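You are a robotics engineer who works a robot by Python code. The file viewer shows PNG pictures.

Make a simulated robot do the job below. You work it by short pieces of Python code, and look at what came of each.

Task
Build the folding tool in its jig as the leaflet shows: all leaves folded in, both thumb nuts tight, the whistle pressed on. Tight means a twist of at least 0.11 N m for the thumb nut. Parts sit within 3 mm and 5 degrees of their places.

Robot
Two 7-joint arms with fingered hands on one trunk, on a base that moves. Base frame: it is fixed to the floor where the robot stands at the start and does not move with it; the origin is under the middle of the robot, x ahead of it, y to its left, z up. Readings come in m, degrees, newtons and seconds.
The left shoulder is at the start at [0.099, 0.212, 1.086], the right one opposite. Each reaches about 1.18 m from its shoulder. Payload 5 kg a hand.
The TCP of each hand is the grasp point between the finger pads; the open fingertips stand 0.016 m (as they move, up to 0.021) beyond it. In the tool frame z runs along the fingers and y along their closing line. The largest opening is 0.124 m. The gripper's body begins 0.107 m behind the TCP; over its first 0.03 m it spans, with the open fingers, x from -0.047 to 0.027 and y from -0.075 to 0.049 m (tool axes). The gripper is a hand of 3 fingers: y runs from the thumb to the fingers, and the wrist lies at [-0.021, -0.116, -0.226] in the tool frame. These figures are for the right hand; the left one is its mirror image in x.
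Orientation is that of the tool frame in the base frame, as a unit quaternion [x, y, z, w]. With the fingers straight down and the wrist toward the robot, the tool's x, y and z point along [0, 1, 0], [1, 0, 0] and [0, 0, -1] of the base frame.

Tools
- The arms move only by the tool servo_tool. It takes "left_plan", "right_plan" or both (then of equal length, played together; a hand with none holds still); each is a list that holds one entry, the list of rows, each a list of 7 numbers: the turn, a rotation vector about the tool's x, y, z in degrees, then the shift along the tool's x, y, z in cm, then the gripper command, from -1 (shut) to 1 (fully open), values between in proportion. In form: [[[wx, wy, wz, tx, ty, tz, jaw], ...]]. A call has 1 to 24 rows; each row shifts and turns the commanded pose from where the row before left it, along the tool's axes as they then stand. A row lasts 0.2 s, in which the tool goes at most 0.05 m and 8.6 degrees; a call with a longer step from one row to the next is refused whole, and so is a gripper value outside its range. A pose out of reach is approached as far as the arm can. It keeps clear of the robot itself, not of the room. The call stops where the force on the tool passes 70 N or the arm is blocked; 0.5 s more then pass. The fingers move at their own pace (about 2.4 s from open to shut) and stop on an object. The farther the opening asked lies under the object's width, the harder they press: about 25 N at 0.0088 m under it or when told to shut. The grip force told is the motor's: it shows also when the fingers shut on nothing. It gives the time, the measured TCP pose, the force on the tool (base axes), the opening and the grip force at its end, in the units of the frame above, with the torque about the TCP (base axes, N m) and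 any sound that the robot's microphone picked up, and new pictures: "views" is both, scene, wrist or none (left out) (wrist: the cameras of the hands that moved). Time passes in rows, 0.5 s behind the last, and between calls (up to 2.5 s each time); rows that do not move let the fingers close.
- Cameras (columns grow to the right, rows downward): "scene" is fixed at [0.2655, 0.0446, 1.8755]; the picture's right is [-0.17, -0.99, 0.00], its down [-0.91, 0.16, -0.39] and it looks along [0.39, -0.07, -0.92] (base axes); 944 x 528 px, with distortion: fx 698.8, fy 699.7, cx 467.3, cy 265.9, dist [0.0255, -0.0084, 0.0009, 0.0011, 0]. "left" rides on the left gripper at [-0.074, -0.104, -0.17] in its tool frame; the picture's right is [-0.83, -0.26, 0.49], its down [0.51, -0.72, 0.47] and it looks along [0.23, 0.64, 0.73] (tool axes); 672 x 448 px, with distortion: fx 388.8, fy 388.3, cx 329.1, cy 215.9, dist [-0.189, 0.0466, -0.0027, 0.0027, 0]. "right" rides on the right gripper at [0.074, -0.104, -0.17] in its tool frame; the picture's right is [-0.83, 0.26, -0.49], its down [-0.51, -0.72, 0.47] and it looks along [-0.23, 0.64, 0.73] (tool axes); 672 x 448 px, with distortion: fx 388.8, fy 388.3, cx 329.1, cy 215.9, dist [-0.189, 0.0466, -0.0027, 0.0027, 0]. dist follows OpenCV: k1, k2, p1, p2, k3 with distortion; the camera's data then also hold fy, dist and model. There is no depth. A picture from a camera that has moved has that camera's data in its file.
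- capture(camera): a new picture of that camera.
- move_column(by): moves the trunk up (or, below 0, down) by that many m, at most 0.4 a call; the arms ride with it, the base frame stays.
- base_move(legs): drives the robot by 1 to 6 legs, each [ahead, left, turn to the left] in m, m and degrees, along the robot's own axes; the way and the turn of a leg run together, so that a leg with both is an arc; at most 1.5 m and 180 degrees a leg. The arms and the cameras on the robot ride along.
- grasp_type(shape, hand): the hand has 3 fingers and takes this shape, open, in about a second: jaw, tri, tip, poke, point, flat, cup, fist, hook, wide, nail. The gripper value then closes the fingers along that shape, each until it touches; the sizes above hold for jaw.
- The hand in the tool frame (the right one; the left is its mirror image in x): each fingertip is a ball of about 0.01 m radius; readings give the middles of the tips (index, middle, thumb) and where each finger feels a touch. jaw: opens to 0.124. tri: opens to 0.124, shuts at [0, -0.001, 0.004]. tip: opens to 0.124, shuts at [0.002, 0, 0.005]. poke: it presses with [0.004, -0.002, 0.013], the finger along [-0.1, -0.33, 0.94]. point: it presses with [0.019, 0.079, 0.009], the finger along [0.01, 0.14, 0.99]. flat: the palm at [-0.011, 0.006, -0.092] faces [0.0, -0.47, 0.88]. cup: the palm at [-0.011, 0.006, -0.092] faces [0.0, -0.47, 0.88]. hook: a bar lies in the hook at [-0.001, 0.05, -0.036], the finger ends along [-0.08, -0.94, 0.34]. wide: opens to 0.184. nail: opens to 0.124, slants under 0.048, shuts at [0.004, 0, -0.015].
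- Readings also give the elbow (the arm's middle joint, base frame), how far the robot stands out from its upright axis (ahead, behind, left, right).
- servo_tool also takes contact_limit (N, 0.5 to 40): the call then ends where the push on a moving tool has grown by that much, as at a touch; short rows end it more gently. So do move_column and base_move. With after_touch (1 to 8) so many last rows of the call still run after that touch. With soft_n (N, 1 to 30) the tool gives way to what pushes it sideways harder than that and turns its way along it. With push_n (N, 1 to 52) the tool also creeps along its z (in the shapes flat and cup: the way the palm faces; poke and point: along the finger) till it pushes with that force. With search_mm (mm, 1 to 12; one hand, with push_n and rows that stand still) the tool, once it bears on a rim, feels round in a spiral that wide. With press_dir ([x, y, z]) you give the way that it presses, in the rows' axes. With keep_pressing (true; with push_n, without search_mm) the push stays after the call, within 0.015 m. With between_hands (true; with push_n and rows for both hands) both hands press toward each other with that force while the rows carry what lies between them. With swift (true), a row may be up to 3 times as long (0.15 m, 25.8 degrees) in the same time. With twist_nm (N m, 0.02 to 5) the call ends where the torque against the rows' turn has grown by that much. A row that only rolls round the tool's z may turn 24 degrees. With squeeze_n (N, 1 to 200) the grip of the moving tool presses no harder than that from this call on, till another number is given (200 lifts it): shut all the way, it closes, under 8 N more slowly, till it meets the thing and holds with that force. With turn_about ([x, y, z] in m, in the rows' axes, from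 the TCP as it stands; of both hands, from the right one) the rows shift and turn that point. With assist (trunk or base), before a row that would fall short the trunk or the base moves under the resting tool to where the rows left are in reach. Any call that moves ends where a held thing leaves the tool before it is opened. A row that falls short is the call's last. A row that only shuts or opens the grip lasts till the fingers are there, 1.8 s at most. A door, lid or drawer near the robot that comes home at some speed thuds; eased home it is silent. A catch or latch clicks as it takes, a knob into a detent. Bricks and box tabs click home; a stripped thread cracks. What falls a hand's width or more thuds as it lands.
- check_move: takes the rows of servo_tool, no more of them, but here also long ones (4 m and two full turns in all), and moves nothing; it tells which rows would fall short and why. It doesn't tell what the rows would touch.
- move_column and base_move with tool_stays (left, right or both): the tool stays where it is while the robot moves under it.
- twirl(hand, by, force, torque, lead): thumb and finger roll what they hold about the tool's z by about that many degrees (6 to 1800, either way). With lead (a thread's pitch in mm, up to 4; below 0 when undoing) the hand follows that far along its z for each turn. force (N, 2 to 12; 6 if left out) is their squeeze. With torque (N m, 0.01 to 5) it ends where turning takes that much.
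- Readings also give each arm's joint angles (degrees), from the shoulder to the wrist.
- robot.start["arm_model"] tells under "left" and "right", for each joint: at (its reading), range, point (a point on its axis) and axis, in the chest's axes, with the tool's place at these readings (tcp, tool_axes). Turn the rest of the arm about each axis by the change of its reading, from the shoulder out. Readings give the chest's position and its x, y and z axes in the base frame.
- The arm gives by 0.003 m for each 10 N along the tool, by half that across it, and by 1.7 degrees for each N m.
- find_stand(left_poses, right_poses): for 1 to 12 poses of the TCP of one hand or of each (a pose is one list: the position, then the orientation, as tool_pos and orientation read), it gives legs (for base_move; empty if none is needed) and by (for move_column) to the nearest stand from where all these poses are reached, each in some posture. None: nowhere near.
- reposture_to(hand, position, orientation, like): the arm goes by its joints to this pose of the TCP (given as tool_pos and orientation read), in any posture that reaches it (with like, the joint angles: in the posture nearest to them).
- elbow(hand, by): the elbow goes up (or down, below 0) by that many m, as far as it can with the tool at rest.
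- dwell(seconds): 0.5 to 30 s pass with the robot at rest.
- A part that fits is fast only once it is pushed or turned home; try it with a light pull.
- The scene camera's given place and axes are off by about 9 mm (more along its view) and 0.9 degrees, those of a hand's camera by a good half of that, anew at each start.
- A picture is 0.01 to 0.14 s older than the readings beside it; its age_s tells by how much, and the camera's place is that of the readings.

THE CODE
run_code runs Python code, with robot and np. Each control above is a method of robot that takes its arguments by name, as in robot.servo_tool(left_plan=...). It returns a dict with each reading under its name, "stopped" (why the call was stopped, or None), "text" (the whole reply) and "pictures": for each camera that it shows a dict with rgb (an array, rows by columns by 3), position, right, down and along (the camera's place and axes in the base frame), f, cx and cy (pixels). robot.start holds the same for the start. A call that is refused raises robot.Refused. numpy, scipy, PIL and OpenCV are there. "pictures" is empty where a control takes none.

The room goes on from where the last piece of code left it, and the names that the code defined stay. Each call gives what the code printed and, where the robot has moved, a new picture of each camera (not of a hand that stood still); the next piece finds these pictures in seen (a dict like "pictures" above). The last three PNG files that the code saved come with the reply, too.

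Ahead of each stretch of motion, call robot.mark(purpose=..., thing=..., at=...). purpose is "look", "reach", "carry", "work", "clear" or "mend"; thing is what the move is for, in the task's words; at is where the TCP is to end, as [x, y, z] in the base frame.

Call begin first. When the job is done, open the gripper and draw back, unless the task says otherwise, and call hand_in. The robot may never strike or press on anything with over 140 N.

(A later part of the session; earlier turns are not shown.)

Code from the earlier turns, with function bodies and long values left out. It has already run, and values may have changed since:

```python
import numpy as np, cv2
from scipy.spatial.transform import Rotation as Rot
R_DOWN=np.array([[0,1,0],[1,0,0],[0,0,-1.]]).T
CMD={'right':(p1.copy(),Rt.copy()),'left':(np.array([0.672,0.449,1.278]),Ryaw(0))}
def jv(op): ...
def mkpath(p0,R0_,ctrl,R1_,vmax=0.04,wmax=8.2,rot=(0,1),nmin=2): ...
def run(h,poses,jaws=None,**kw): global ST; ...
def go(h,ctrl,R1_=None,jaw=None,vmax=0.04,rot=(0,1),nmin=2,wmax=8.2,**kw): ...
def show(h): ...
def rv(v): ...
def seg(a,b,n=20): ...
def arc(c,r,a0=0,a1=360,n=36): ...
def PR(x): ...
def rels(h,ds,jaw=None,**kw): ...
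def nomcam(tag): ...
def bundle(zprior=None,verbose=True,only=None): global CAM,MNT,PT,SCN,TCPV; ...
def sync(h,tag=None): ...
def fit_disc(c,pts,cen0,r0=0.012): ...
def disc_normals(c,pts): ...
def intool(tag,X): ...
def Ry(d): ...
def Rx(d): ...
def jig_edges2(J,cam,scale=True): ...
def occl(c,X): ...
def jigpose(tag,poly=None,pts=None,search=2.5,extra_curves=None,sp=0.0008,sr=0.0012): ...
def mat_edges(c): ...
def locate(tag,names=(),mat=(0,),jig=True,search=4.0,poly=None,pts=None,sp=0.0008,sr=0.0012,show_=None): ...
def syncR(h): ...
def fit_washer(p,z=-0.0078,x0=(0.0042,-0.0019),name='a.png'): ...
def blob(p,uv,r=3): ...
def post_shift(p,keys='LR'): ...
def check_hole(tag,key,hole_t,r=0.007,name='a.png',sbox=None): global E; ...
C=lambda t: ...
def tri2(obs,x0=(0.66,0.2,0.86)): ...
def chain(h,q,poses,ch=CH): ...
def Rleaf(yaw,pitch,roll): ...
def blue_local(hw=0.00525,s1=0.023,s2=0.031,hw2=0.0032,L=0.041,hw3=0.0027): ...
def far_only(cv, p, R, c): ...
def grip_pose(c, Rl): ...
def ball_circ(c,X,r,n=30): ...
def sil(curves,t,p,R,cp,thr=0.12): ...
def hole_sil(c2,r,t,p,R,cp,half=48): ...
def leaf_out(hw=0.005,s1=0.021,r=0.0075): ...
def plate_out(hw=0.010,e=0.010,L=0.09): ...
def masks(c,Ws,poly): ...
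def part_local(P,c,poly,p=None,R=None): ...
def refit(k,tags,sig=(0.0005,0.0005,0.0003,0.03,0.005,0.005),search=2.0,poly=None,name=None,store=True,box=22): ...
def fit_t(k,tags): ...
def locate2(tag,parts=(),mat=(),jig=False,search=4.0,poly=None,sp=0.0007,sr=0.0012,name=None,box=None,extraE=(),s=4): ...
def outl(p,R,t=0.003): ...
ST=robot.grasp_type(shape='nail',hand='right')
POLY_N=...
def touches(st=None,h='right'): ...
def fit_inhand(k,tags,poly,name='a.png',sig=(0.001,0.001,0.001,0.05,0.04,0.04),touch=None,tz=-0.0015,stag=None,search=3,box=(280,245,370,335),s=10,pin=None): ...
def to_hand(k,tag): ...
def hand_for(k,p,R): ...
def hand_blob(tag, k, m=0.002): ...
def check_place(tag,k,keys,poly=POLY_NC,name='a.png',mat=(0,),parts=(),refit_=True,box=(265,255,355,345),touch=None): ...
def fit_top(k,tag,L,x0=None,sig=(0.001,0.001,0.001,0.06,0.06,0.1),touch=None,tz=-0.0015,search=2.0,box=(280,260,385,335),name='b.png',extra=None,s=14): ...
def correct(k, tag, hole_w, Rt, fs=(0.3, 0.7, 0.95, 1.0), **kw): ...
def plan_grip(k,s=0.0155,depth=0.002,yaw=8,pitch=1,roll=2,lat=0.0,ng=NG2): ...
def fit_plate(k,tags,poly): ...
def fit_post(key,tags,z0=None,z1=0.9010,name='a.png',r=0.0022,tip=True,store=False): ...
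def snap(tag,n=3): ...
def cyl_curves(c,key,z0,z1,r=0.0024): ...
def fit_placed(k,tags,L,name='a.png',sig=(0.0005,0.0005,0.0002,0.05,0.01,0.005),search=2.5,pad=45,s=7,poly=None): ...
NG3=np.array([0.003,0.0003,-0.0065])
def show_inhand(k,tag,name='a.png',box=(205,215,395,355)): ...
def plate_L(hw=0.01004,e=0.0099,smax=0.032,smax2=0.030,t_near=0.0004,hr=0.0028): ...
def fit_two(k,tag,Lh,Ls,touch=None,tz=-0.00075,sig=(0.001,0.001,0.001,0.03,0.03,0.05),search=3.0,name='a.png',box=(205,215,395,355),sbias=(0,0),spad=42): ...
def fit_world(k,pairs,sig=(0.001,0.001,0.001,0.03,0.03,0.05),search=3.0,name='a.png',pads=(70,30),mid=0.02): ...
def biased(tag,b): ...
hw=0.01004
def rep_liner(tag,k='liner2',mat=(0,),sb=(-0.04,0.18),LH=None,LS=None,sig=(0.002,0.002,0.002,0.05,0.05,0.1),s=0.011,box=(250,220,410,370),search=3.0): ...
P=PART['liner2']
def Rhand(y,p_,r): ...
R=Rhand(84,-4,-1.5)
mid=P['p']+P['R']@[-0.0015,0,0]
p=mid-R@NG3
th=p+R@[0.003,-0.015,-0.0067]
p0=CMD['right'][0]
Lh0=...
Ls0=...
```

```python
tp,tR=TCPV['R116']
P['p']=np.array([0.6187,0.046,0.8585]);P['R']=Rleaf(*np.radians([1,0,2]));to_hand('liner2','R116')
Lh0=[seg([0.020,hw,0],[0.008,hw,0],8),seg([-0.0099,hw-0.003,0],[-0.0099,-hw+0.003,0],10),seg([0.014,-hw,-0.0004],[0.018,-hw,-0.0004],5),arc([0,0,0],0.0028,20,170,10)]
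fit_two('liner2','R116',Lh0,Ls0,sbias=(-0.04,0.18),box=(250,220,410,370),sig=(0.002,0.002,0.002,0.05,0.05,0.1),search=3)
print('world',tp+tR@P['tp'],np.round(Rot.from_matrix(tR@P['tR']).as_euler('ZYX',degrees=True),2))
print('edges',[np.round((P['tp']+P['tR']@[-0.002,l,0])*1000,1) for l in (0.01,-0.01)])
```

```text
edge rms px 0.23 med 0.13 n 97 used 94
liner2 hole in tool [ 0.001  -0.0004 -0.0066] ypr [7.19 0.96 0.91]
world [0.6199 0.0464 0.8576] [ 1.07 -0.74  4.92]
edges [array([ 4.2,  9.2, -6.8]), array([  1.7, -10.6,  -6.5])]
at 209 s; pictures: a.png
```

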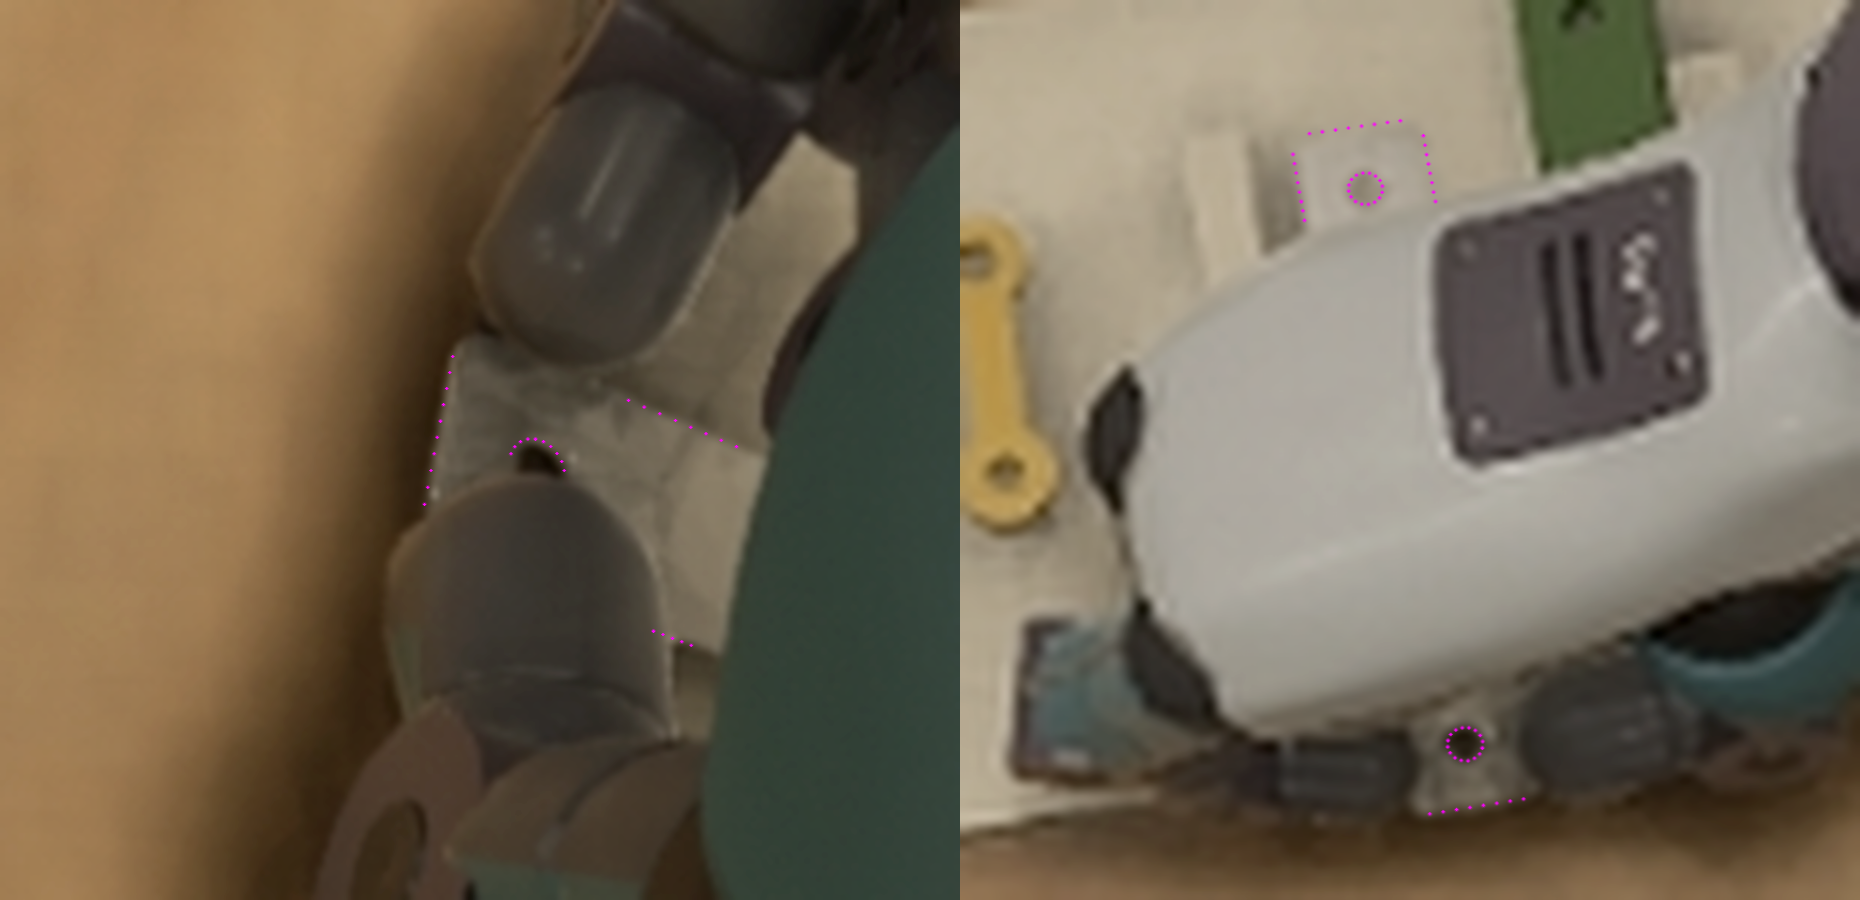

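```python
CMD['right']=tuple(x.copy() for x in TCPV['R116'])
p0,R0=CMD['right'];h0=p0+R0@P['tp'];h1=np.array([0.5860,0.0352,h0[2]+0.0003]);dy=np.radians(9.5-1.07)
poses=[(p0,R0)]
for f in (0.03,0.12,0.27,0.45,0.63,0.79,0.91,0.98,1.0):
    Rf=rv([0,0,dy*f])@R0;poses.append((h0+(h1-h0)*f-Rf@P['tp'],Rf))
robot.mark(purpose='mend',thing='liner',at=[float(x) for x in poses[-1][0]])
run('right',poses,squeeze_n=4)
show('right');rep_liner('R117',LH=Lh0,LS=Ls0[:1]+Ls0[4:],s=-0.002,search=4)
```

```text
t 211.0 right [0.5867 0.0375 0.8502] -cmd mm [-0.4  1.3 -1.2] ypr [92.1  -4.34 -1.  ] F [0.3, 1.0, 0.9] T [0.0, 0.02, -0.03] open 0.0111 grip 3.7
   q [103.8, 46.0, -79.6, 98.9, 106.9, -58.7, -49.0] elbow [0.3072, -0.4193, 1.0767] tips [[0.0052, 0.0142, -0.015], [-0.0111, -0.0045, -0.0658], [0.0031, -0.0163, -0.017]]
    ['right_touch: [[0.0024, 0.0065, -0.0074], -, [0.0034, -0.0115, -0.0072]]', "right joints allow a turn about the tool's z of: [190.0, -140.0]"]
edge rms px 0.15 med 0.10 n 221 used 216
R117 tcp [0.5868 0.0375 0.8502] d [ 0.12 -0.02  0.04 -0.11 -0.02  0.16]
edge rms px 0.19 med 0.14 n 73 used 59
liner2 hole in tool [ 0.0007 -0.002  -0.0062] ypr [10.62  3.18  5.74]
world [0.5861 0.035  0.8563] [13.    1.4   9.71] touch [array([ 0.0024,  0.0065, -0.0074]), None, array([ 0.0034, -0.0115, -0.0072])]
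edges [array([ 4.5,  7.4, -7.3]), array([  0.9, -12.2,  -5.3])]
at 211 s; pictures: scene, right, a.png
```

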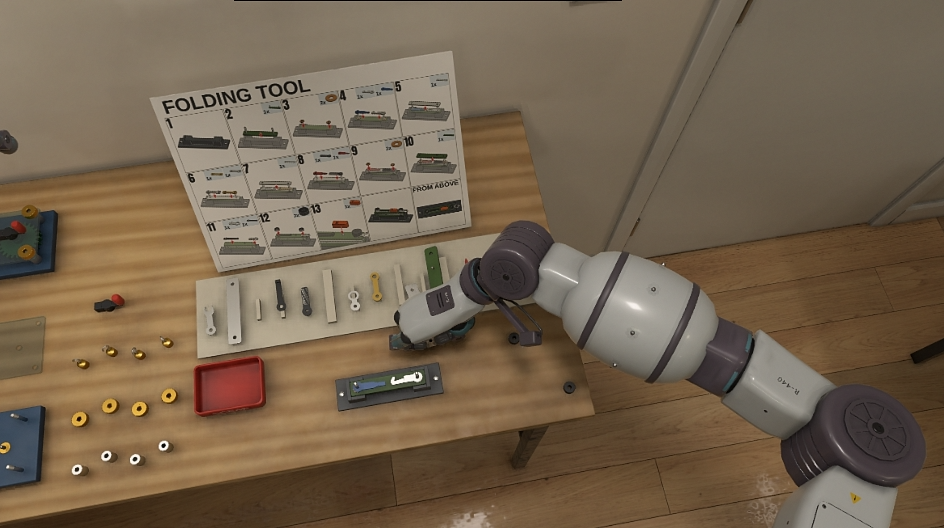

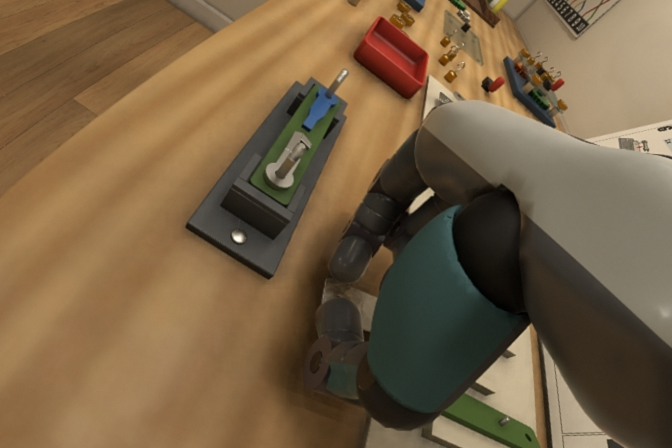

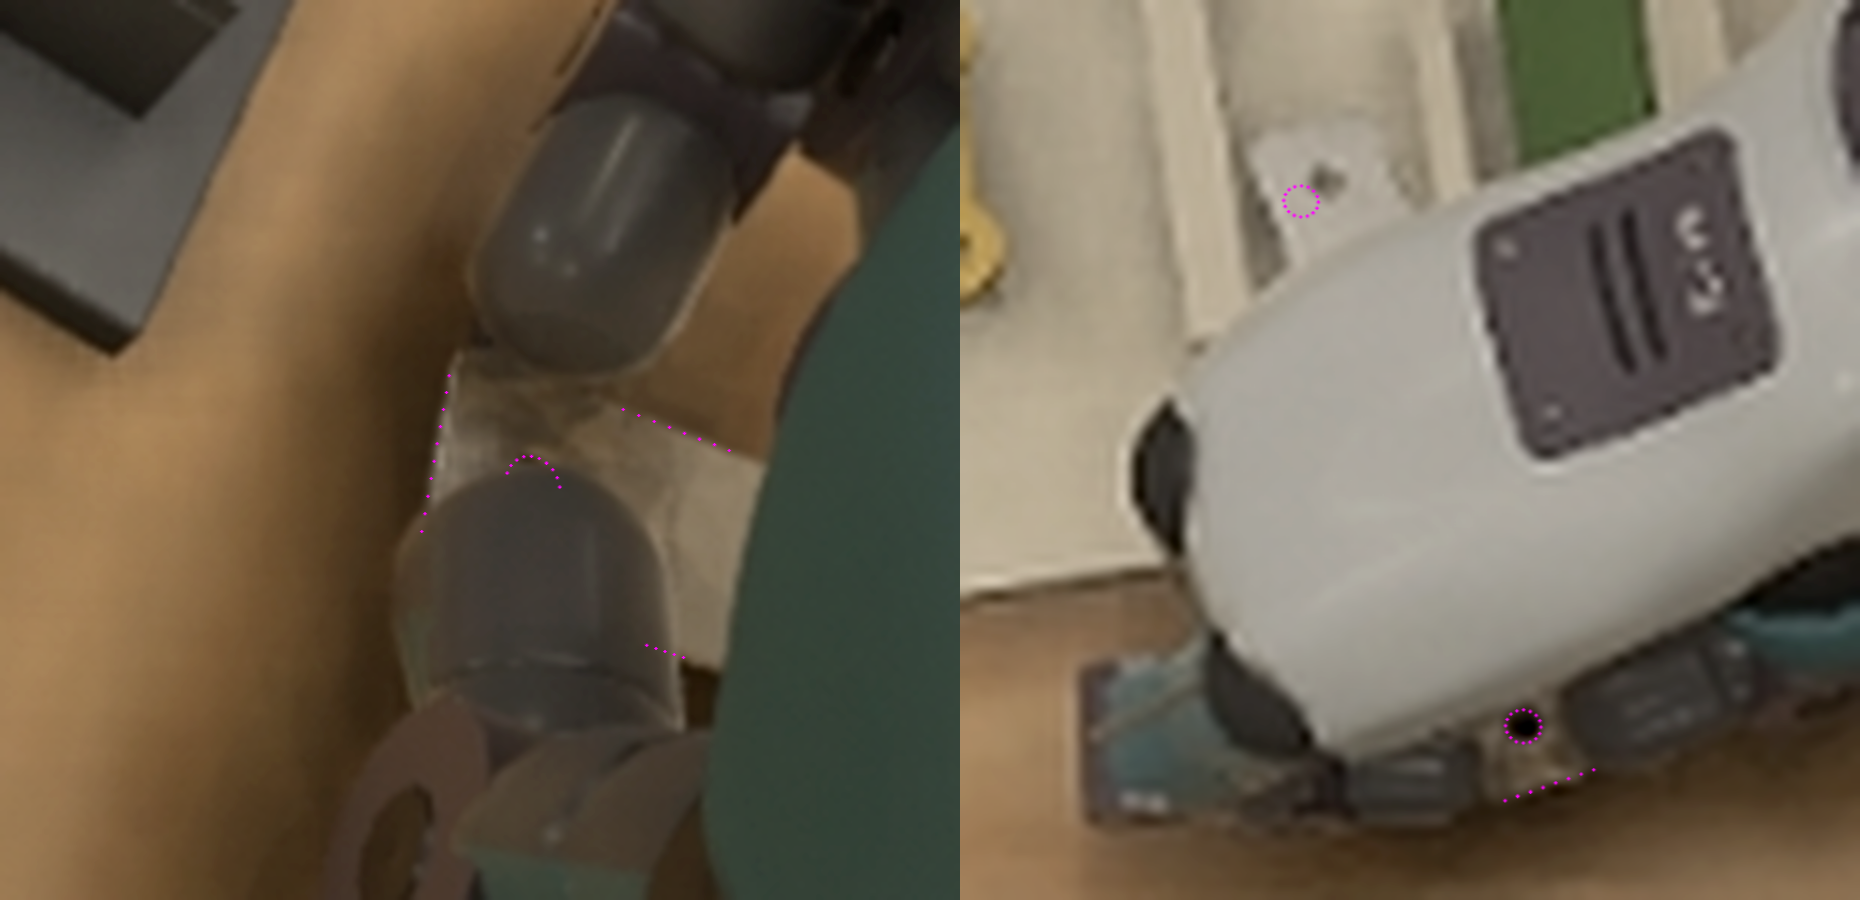

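```python
P['p']=np.array([0.5861,0.0352,0.8565]);P['R']=Rleaf(np.radians(9.5),0,0)
p,R=plan_grip('liner2',s=0.023,depth=0.0023,yaw=7,pitch=-2,roll=2.5,ng=np.array([0.003,-0.0006,-0.0065]))
print(p,np.round(Rot.from_matrix(R@R_DOWN.T).as_euler('ZYX',degrees=True),2))
CMD['right']=tuple(x.copy() for x in TCPV['R117']);p0,R0=CMD['right']
robot.mark(purpose='mend',thing='liner',at=[float(x) for x in p])
poses=mkpath(p0,R0,[p+[-0.001,0,0.001]],R,vmax=0.006,nmin=5,wmax=3);poses=[poses[0]]*2+poses
run('right',poses,jv(0.022))
show('right');print(touches());snap('R118')
tp,tR,E=locate2('R118',(),mat=(0,),jig=True,poly=POLY_N+[[(260,250),(380,250),(380,350),(260,350)]],search=4)
Lw=[seg([0.044,hw,0],[-0.007,hw,0],30),seg([-0.0099,hw-0.003,0],[-0.0099,-hw+0.003,0],10),seg([-0.007,-hw,-0.0004],[0.010,-hw,-0.0004],12),arc([0,0,0],0.0028,n=20)]
Lws=[arc([0.09,0,-0.0007],0.0026,n=16),arc([0,0,-0.0007],0.0026,n=16),seg([-0.01,0.007,0],[-0.01,-0.007,0],8),seg([0.008,hw,0],[-0.007,hw,0],8),seg([-0.007,-hw,0],[0.008,-hw,0],8)]
fit_world('liner2',[('R118',Lw),(biased('SR118',(-0.04,0.18)),Lws)],sig=(0.002,0.002,0.002,0.05,0.03,0.05),search=4,pads=(70,42),mid=0.03)
to_hand('liner2','R118');print('edges',[np.round((P['tp']+P['tR']@[0.023,l,0])*1000,1) for l in (0.01,-0.01)])
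```

```text
[0.612  0.0395 0.8478] [92.5   2.24 -2.29]
t 213.6 right [0.612  0.0398 0.849 ] -cmd mm [1.  0.3 0.2] ypr [92.02  2.34 -2.37] F [0.8, -0.2, -0.2] T [-0.04, -0.01, 0.01] open 0.0229 grip 0.1
   q [107.6, 42.4, -82.8, 95.8, 102.2, -61.5, -46.1] elbow [0.3352, -0.3951, 1.0915] tips [[0.0054, 0.0206, -0.0147], [-0.013, -0.0044, -0.0568], [0.0034, -0.022, -0.0163]]
    ["right joints allow a turn about the tool's z of: [190.0, -140.0]"]
[None, None, None]
edge rms px 0.21 med 0.11 n 238 used 231
R118 tcp [0.6124 0.0399 0.8495] d [ 0.39  0.08  0.45 -0.06 -0.05  0.25]
edge rms px 0.20 med 0.15 n 128 used 120
liner2 [0.5871 0.0324 0.856 ] ypr [10.84  0.85 -0.24]
edges [array([ 4.1,  6.5, -6.7]), array([  1.1, -13.2,  -5.8])]
at 214 s; pictures: scene, right, a.png
```

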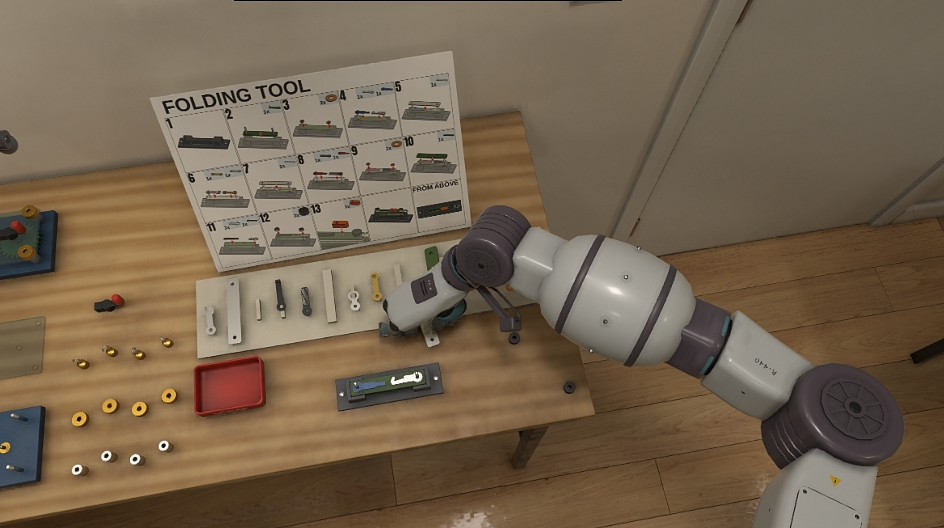

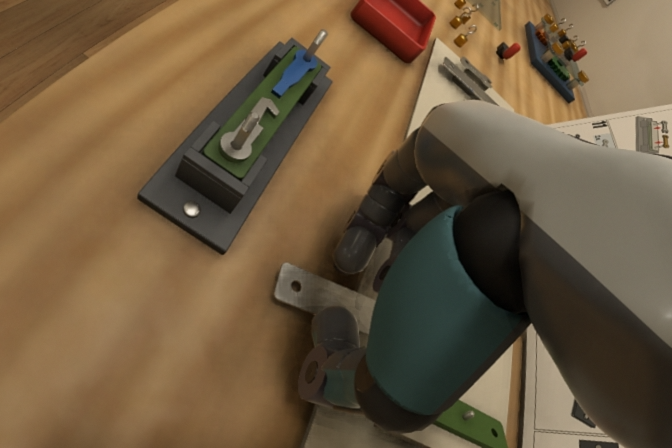

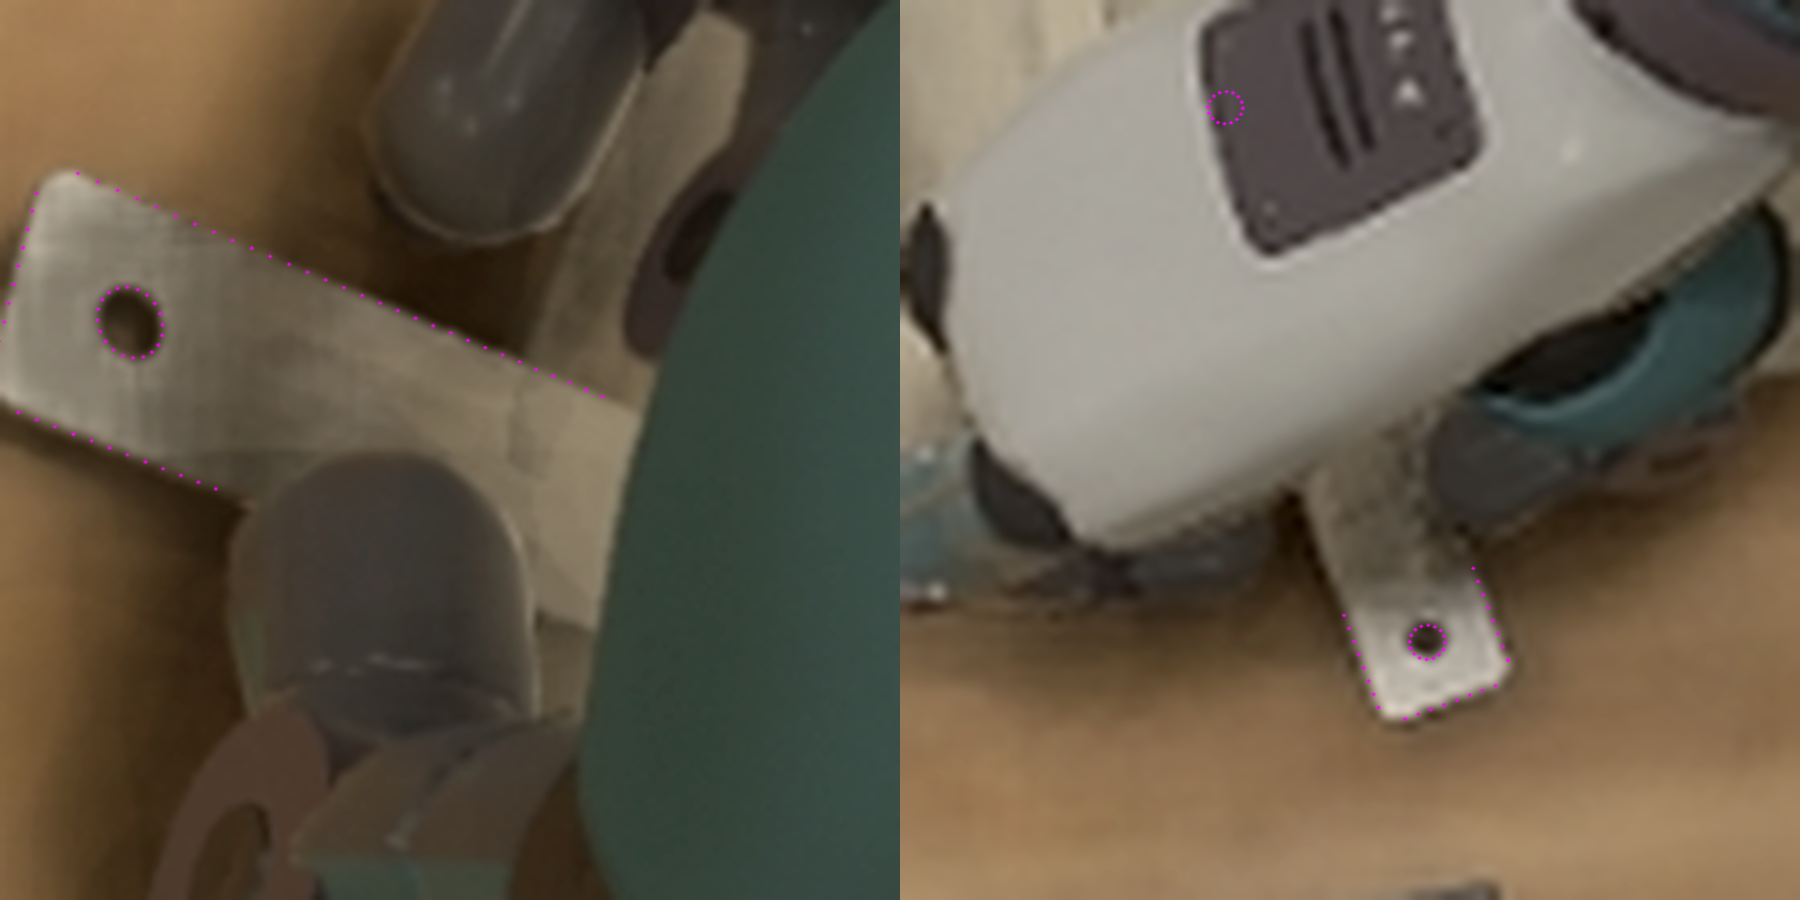

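```python
P['R']=Rleaf(np.radians(10.8),0,0);P['p'][2]=0.8560
CMD['right']=tuple(x.copy() for x in TCPV['R118']);p0,R0=CMD['right']
d=R0@[0.0003,-0.0022,0];d[2]=-0.0024
rels('right',[d*f for f in (0.35,0.75,1,1)])
show('right');print(touches());snap('R119')
tp,tR,E=locate2('R119',('liner2',),mat=(0,),jig=True,poly=POLY_N,search=4)
to_hand('liner2','R119');print('edges',[np.round((P['tp']+P['tR']@[0.023,l,0])*1000,1) for l in (0.01,-0.01)])
show_inhand('liner2','R119',box=(250,220,410,370))
```

```text
t 214.5 right [0.6127 0.0381 0.8468] -cmd mm [ 0.5  0.4 -0.3] ypr [92.02  2.34 -2.37] F [-0.4, -0.2, 0.4] T [-0.02, 0.01, -0.02] open 0.0235 grip 0.0
   q [107.4, 42.6, -82.7, 95.8, 102.1, -61.4, -46.3] elbow [0.3314, -0.3989, 1.0933] tips [[0.0054, 0.0206, -0.0147], [-0.013, -0.0044, -0.0568], [0.0034, -0.022, -0.0163]]
    ["right joints allow a turn about the tool's z of: [190.0, -140.0]"]
[None, None, None]
edge rms px 0.25 med 0.12 n 282 used 268
R119 tcp [0.6118 0.0378 0.8469] d [-0.85 -0.34  0.15 -0.05 -0.04  0.22]
edges [array([ 3.3,  8.5, -9.6]), array([  0.4, -11.3,  -8.6])]
at 215 s; pictures: scene, a.png
```

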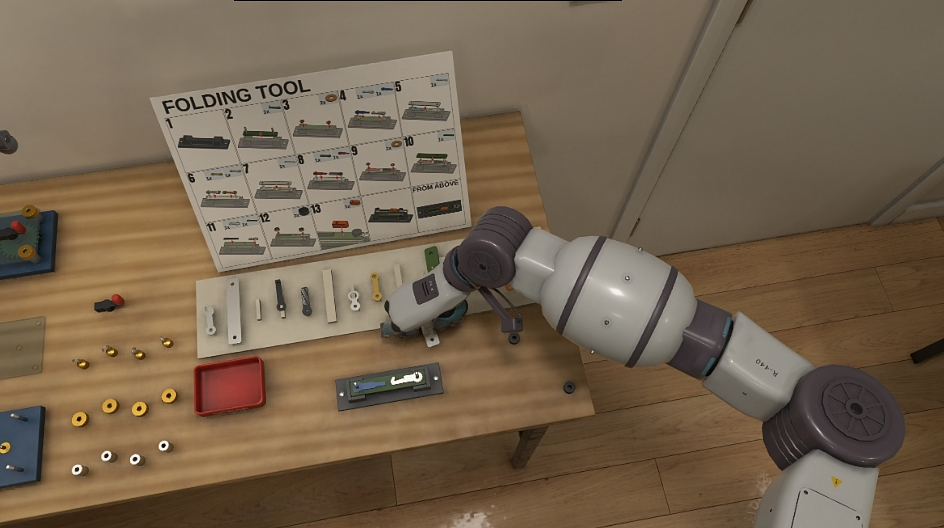

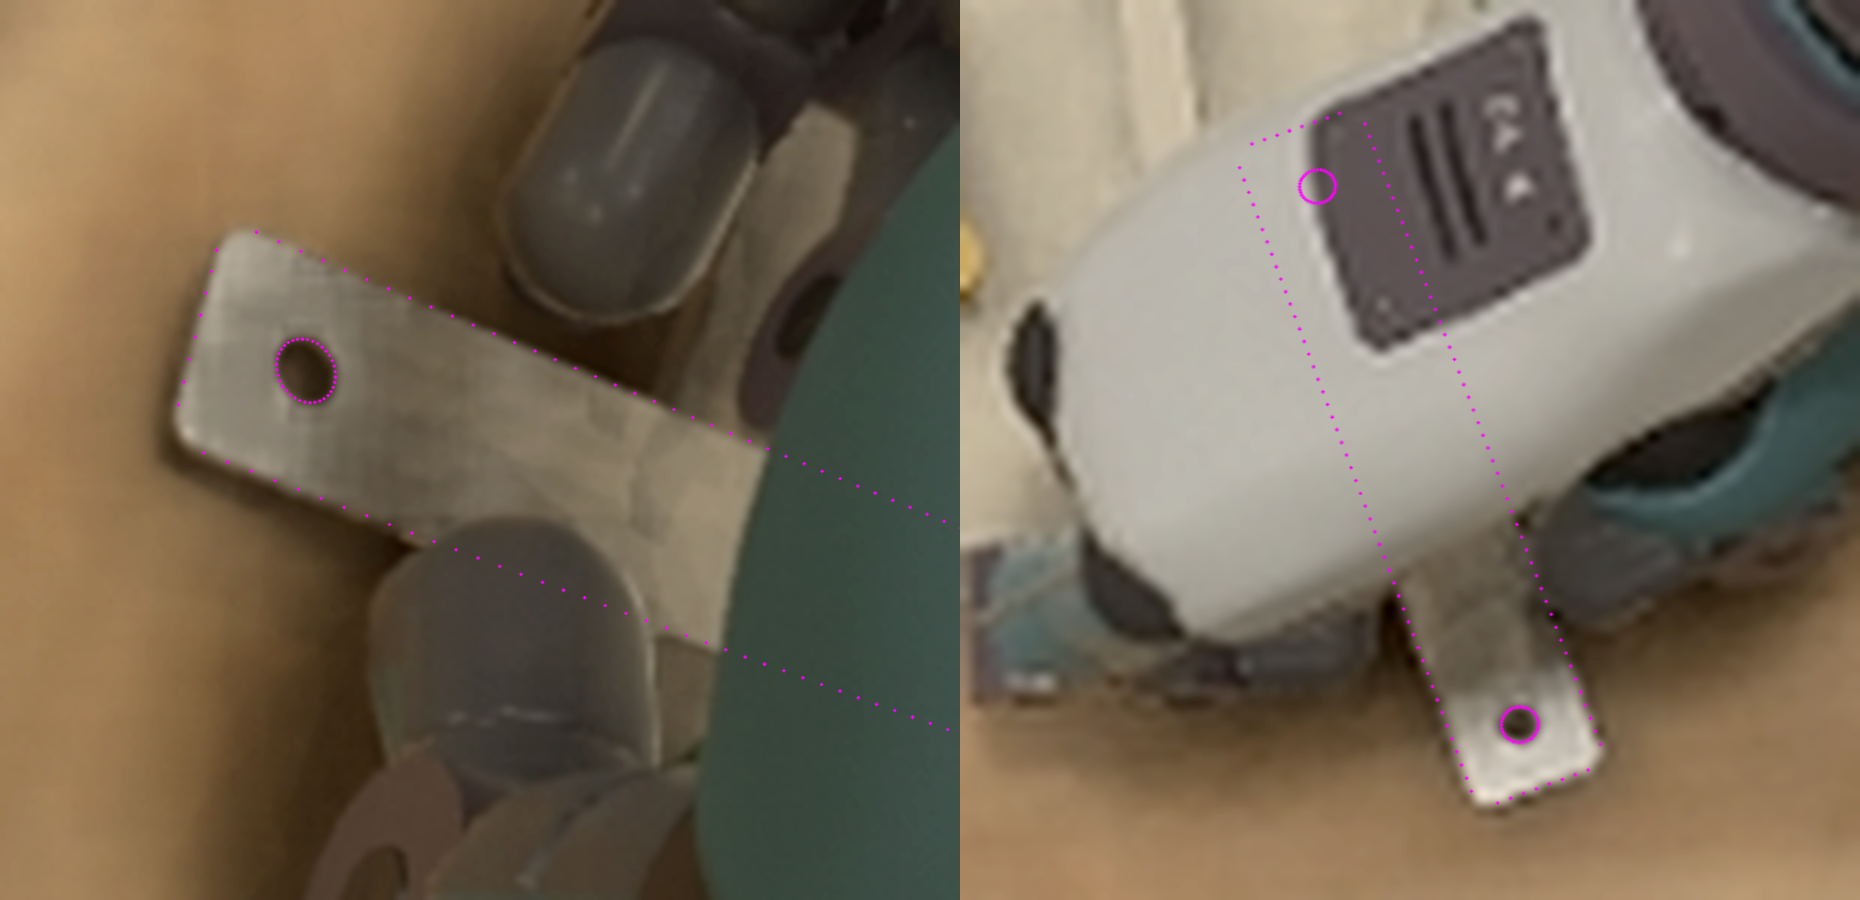

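```python
sync('right','R119')
rels('right',[[0,0,0]]*4,jaw=-1,squeeze_n=6)
show('right')
Lh2=[seg([0.044,hw,0],[0.034,hw,0],8),seg([0.012,hw,0],[-0.007,hw,0],14),seg([-0.0099,hw-0.003,0],[-0.0099,-hw+0.003,0],10),seg([-0.007,-hw,-0.0004],[0.010,-hw,-0.0004],12),seg([0.039,-hw,-0.0004],[0.042,-hw,-0.0004],4),arc([0,0,0],0.0028,n=20)]
Ls2=Lws[1:]
rep_liner('R120',LH=Lh2,LS=Ls2,s=0.022,search=4)
```

```text
t 216.2 right [0.6125 0.0382 0.8473] -cmd mm [0.7 0.4 0.4] ypr [92.13  2.22 -2.37] F [-0.2, 1.2, 1.2] T [0.0, 0.02, 0.07] open 0.0123 grip 5.7
   q [107.4, 42.6, -82.7, 95.8, 102.1, -61.5, -46.4] elbow [0.3314, -0.3989, 1.0933] tips [[0.0057, 0.0141, -0.0157], [-0.0124, -0.0038, -0.069], [0.0027, -0.0185, -0.0156]]
    ['left_mean force: [-0.16, 0.15, -0.01]', 'right_mean force: [-0.02, 0.42, 0.81]', 'right_touch: [[0.0034, 0.008, -0.0083], -, [0.0073, -0.0119, -0.0069]]', "right joints allow a turn about the tool's z of: [190.0, -140.0]"]
edge rms px 0.22 med 0.11 n 238 used 231
R120 tcp [0.6117 0.038  0.8474] d [-0.81 -0.25  0.11 -0.11 -0.05  0.18]
edge rms px 0.19 med 0.12 n 108 used 108
liner2 hole in tool [ 0.0242 -0.004  -0.0062] ypr [ 6.17 -4.64 -0.42]
world [0.5874 0.0332 0.8527] [ 8.79 -6.78 -3.01] touch [array([ 0.0034,  0.008 , -0.0083]), None, array([ 0.0073, -0.0119, -0.0069])]
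edges [array([ 3.5,  8.3, -7.9]), array([  1.3, -11.6,  -8. ])]
at 216 s; pictures: scene, right, a.png
```

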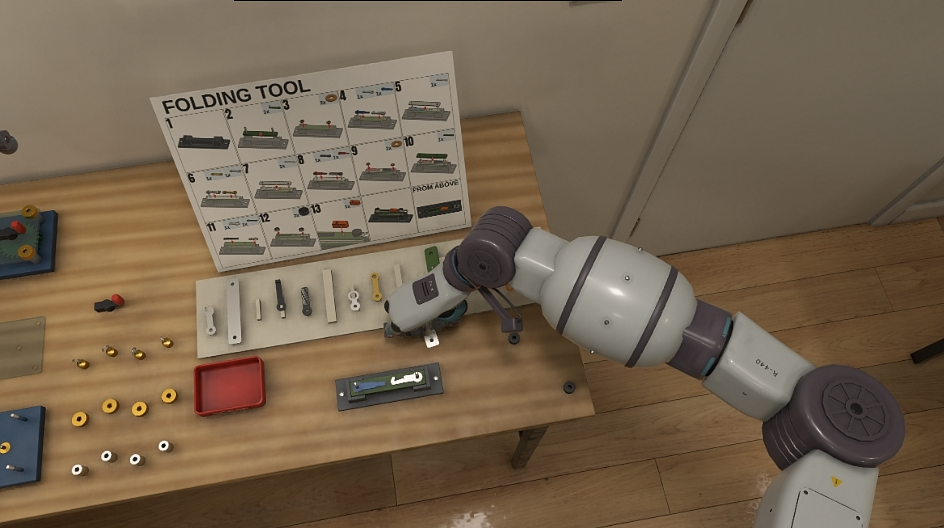

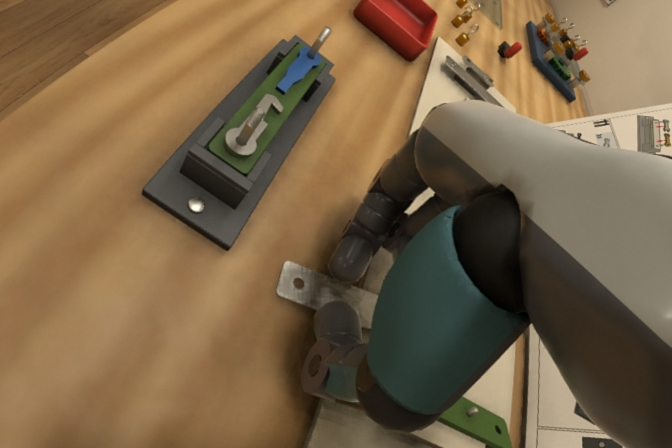

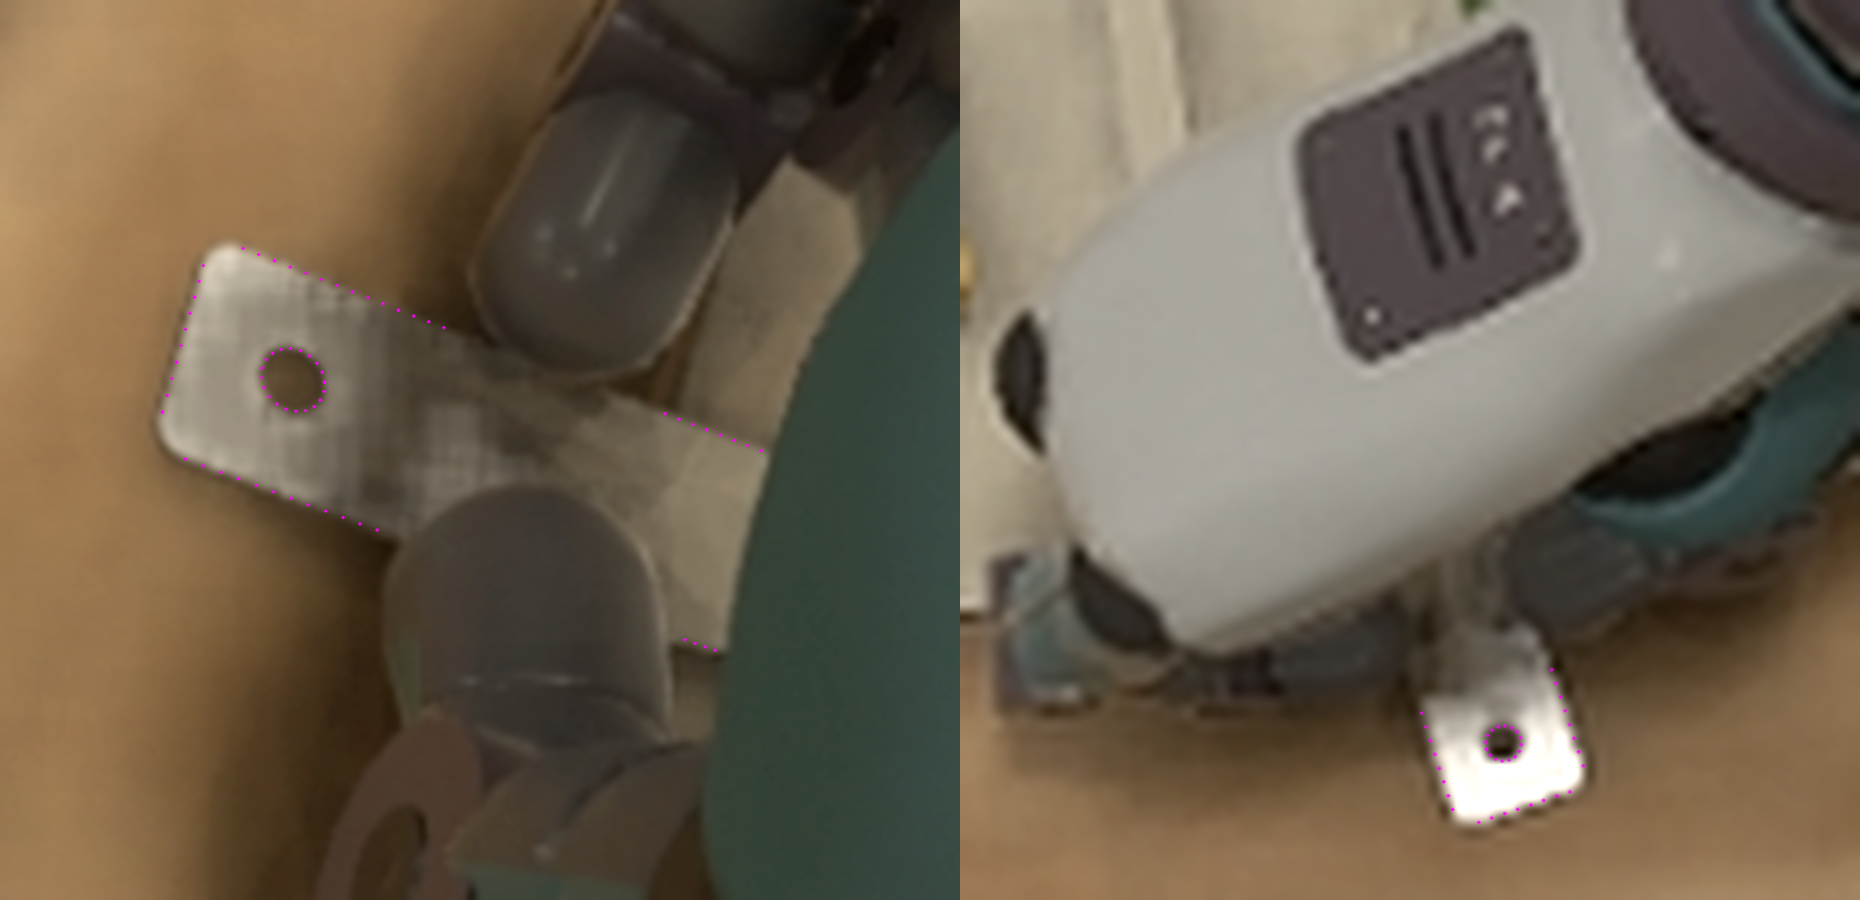

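```python
rels('right',[[0,0,z] for z in (0.001,0.0025,0.0045,0.0065,0.008,0.008,0.008)])
show('right');rep_liner('R121',LH=Lh2,LS=Ls2,s=0.022,search=4)
```

```text
t 217.7 right [0.6106 0.0374 0.8527] -cmd mm [-1.2 -0.4 -2.2] ypr [92.13  2.23 -2.48] F [1.0, -0.7, -0.8] T [-0.03, 0.02, -0.02] open 0.0121 grip 6.5
   q [107.7, 42.8, -82.4, 96.1, 102.2, -61.9, -46.0] elbow [0.3307, -0.3992, 1.0954] tips [[0.0048, 0.0149, -0.0154], [-0.0131, -0.0032, -0.0712], [0.0025, -0.0193, -0.0167]]
    ['left_mean force: [0.31, 0.18, 0.03]', 'right_mean force: [-0.31, 0.16, -0.13]', 'right_touch: [[0.003, 0.0091, -0.0076], -, [0.0045, -0.0127, -0.0068]]', "right joints allow a turn about the tool's z of: [190.0, -140.0]"]
edge rms px 0.21 med 0.10 n 235 used 229
R121 tcp [0.6113 0.0374 0.8535] d [ 0.72  0.02  0.77 -0.1  -0.02  0.14]
edge rms px 0.19 med 0.12 n 108 used 108
liner2 hole in tool [ 0.0244 -0.0029 -0.0046] ypr [ 4.1  -8.46 -1.33]
world [0.5869 0.0336 0.8571] [  6.85 -10.78  -3.87] touch [array([ 0.003 ,  0.0091, -0.0076]), None, array([ 0.0045, -0.0127, -0.0068])]
edges [array([ 3.4,  8.6, -7.6]), array([  2. , -11.4,  -8. ])]
at 218 s; pictures: scene, right, a.png
```

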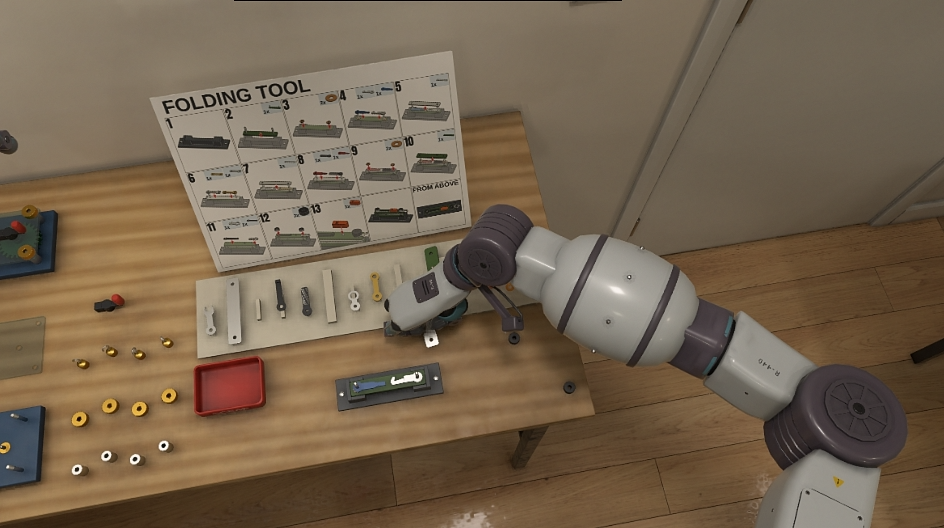

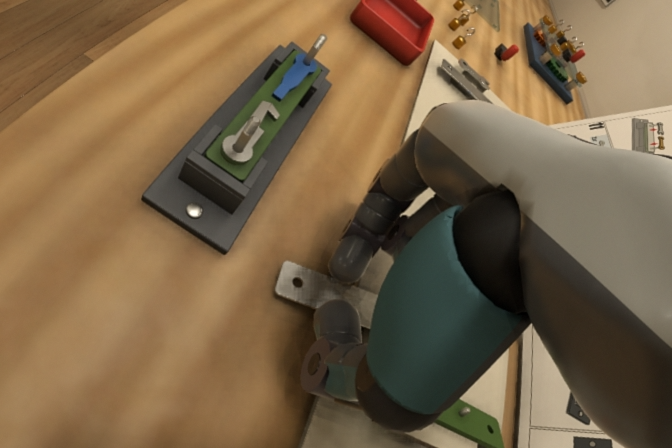

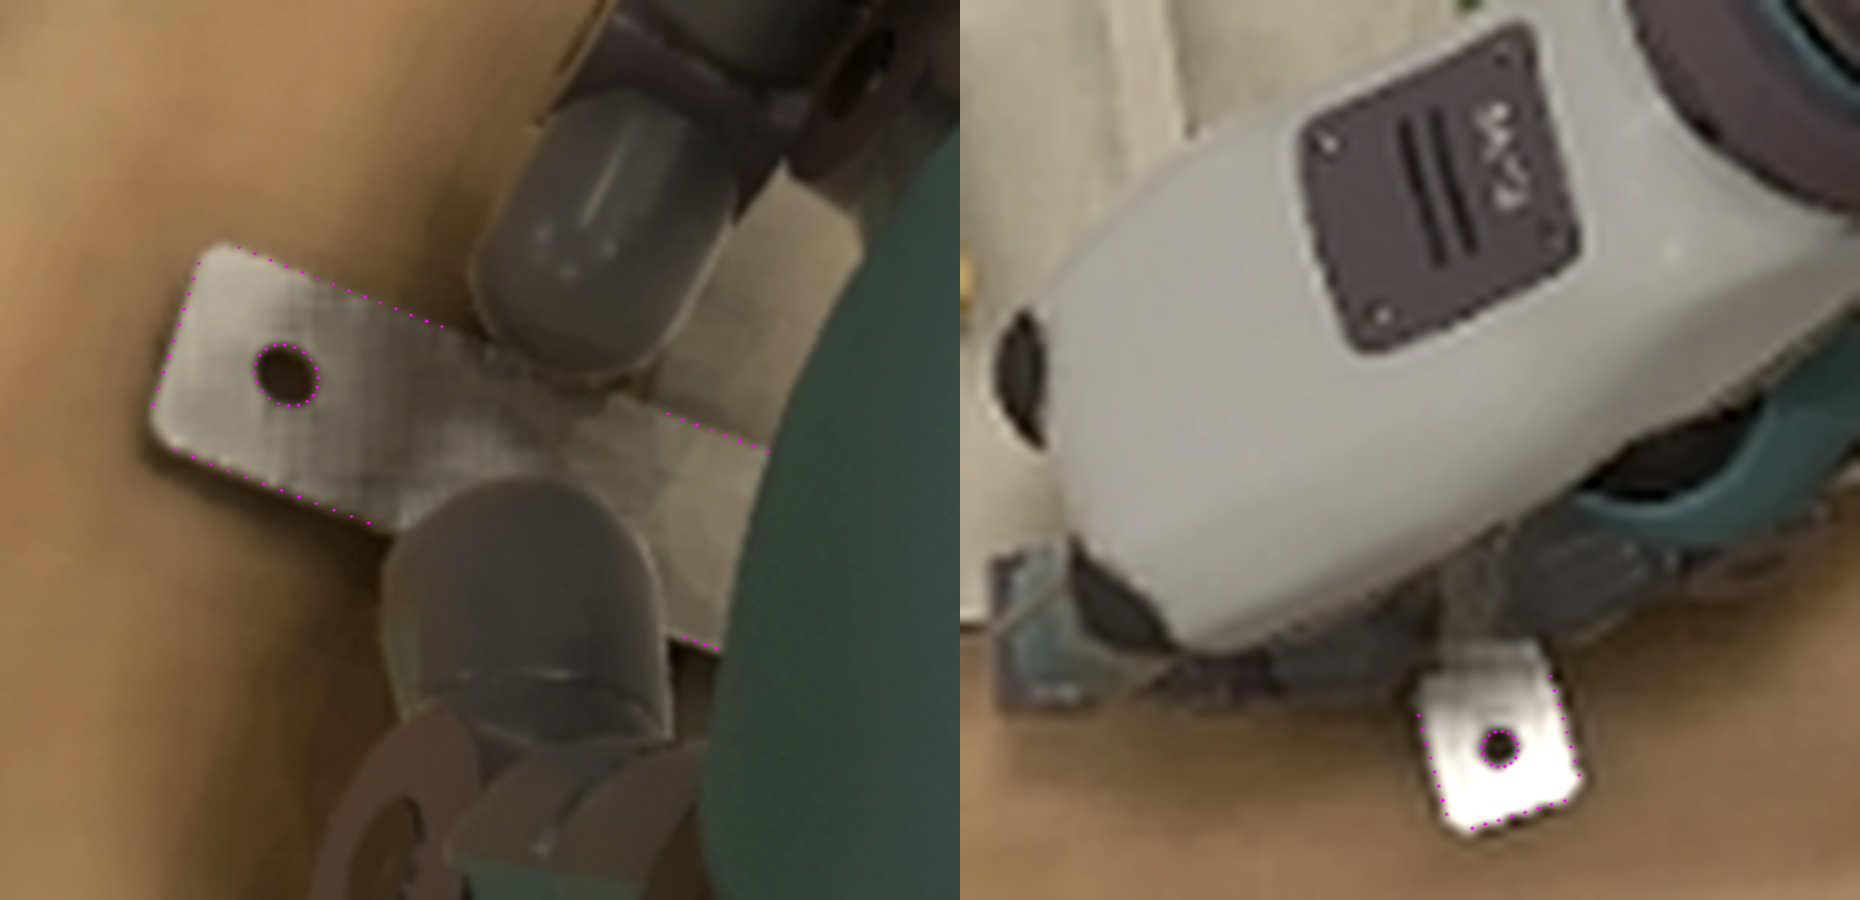

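```python
ST=robot.dwell(seconds=2.5)
show('right');rep_liner('R122',LH=Lh2,LS=Ls2,s=0.022,search=3)
```

```text
t 220.2 right [0.6106 0.0374 0.8526] -cmd mm [-1.2 -0.4 -2.3] ypr [92.13  2.23 -2.48] F [0.3, 0.1, -0.3] T [-0.02, -0.01, 0.02] open 0.0103 grip 5.5
   q [107.7, 42.8, -82.4, 96.1, 102.2, -61.9, -46.0] elbow [0.3307, -0.3992, 1.0954] tips [[0.006, 0.0143, -0.0145], [-0.0131, -0.0032, -0.0712], [0.0032, -0.0187, -0.0155]]
    ['left_mean force: [-0.12, 0.02, -0.1]', 'right_mean force: [-0.04, 0.0, -0.32]', 'right_touch: [[0.0045, 0.0075, -0.0071], -, [0.0065, -0.0118, -0.0056]]']
edge rms px 0.20 med 0.09 n 235 used 227
R122 tcp [0.6113 0.0374 0.8534] d [ 0.7  -0.04  0.84 -0.1  -0.03  0.13]
edge rms px 0.17 med 0.11 n 108 used 108
liner2 hole in tool [ 0.0244 -0.0035 -0.0038] ypr [ 5.09 -8.78 -1.46]
world [0.5869 0.0331 0.8563] [  7.85 -11.06  -4.05] touch [array([ 0.0045,  0.0075, -0.0071]), None, array([ 0.0065, -0.0118, -0.0056])]
edges [array([ 3.6,  8.4, -6.9]), array([  1.9, -11.5,  -7.4])]
at 220 s; pictures: scene, a.png
```

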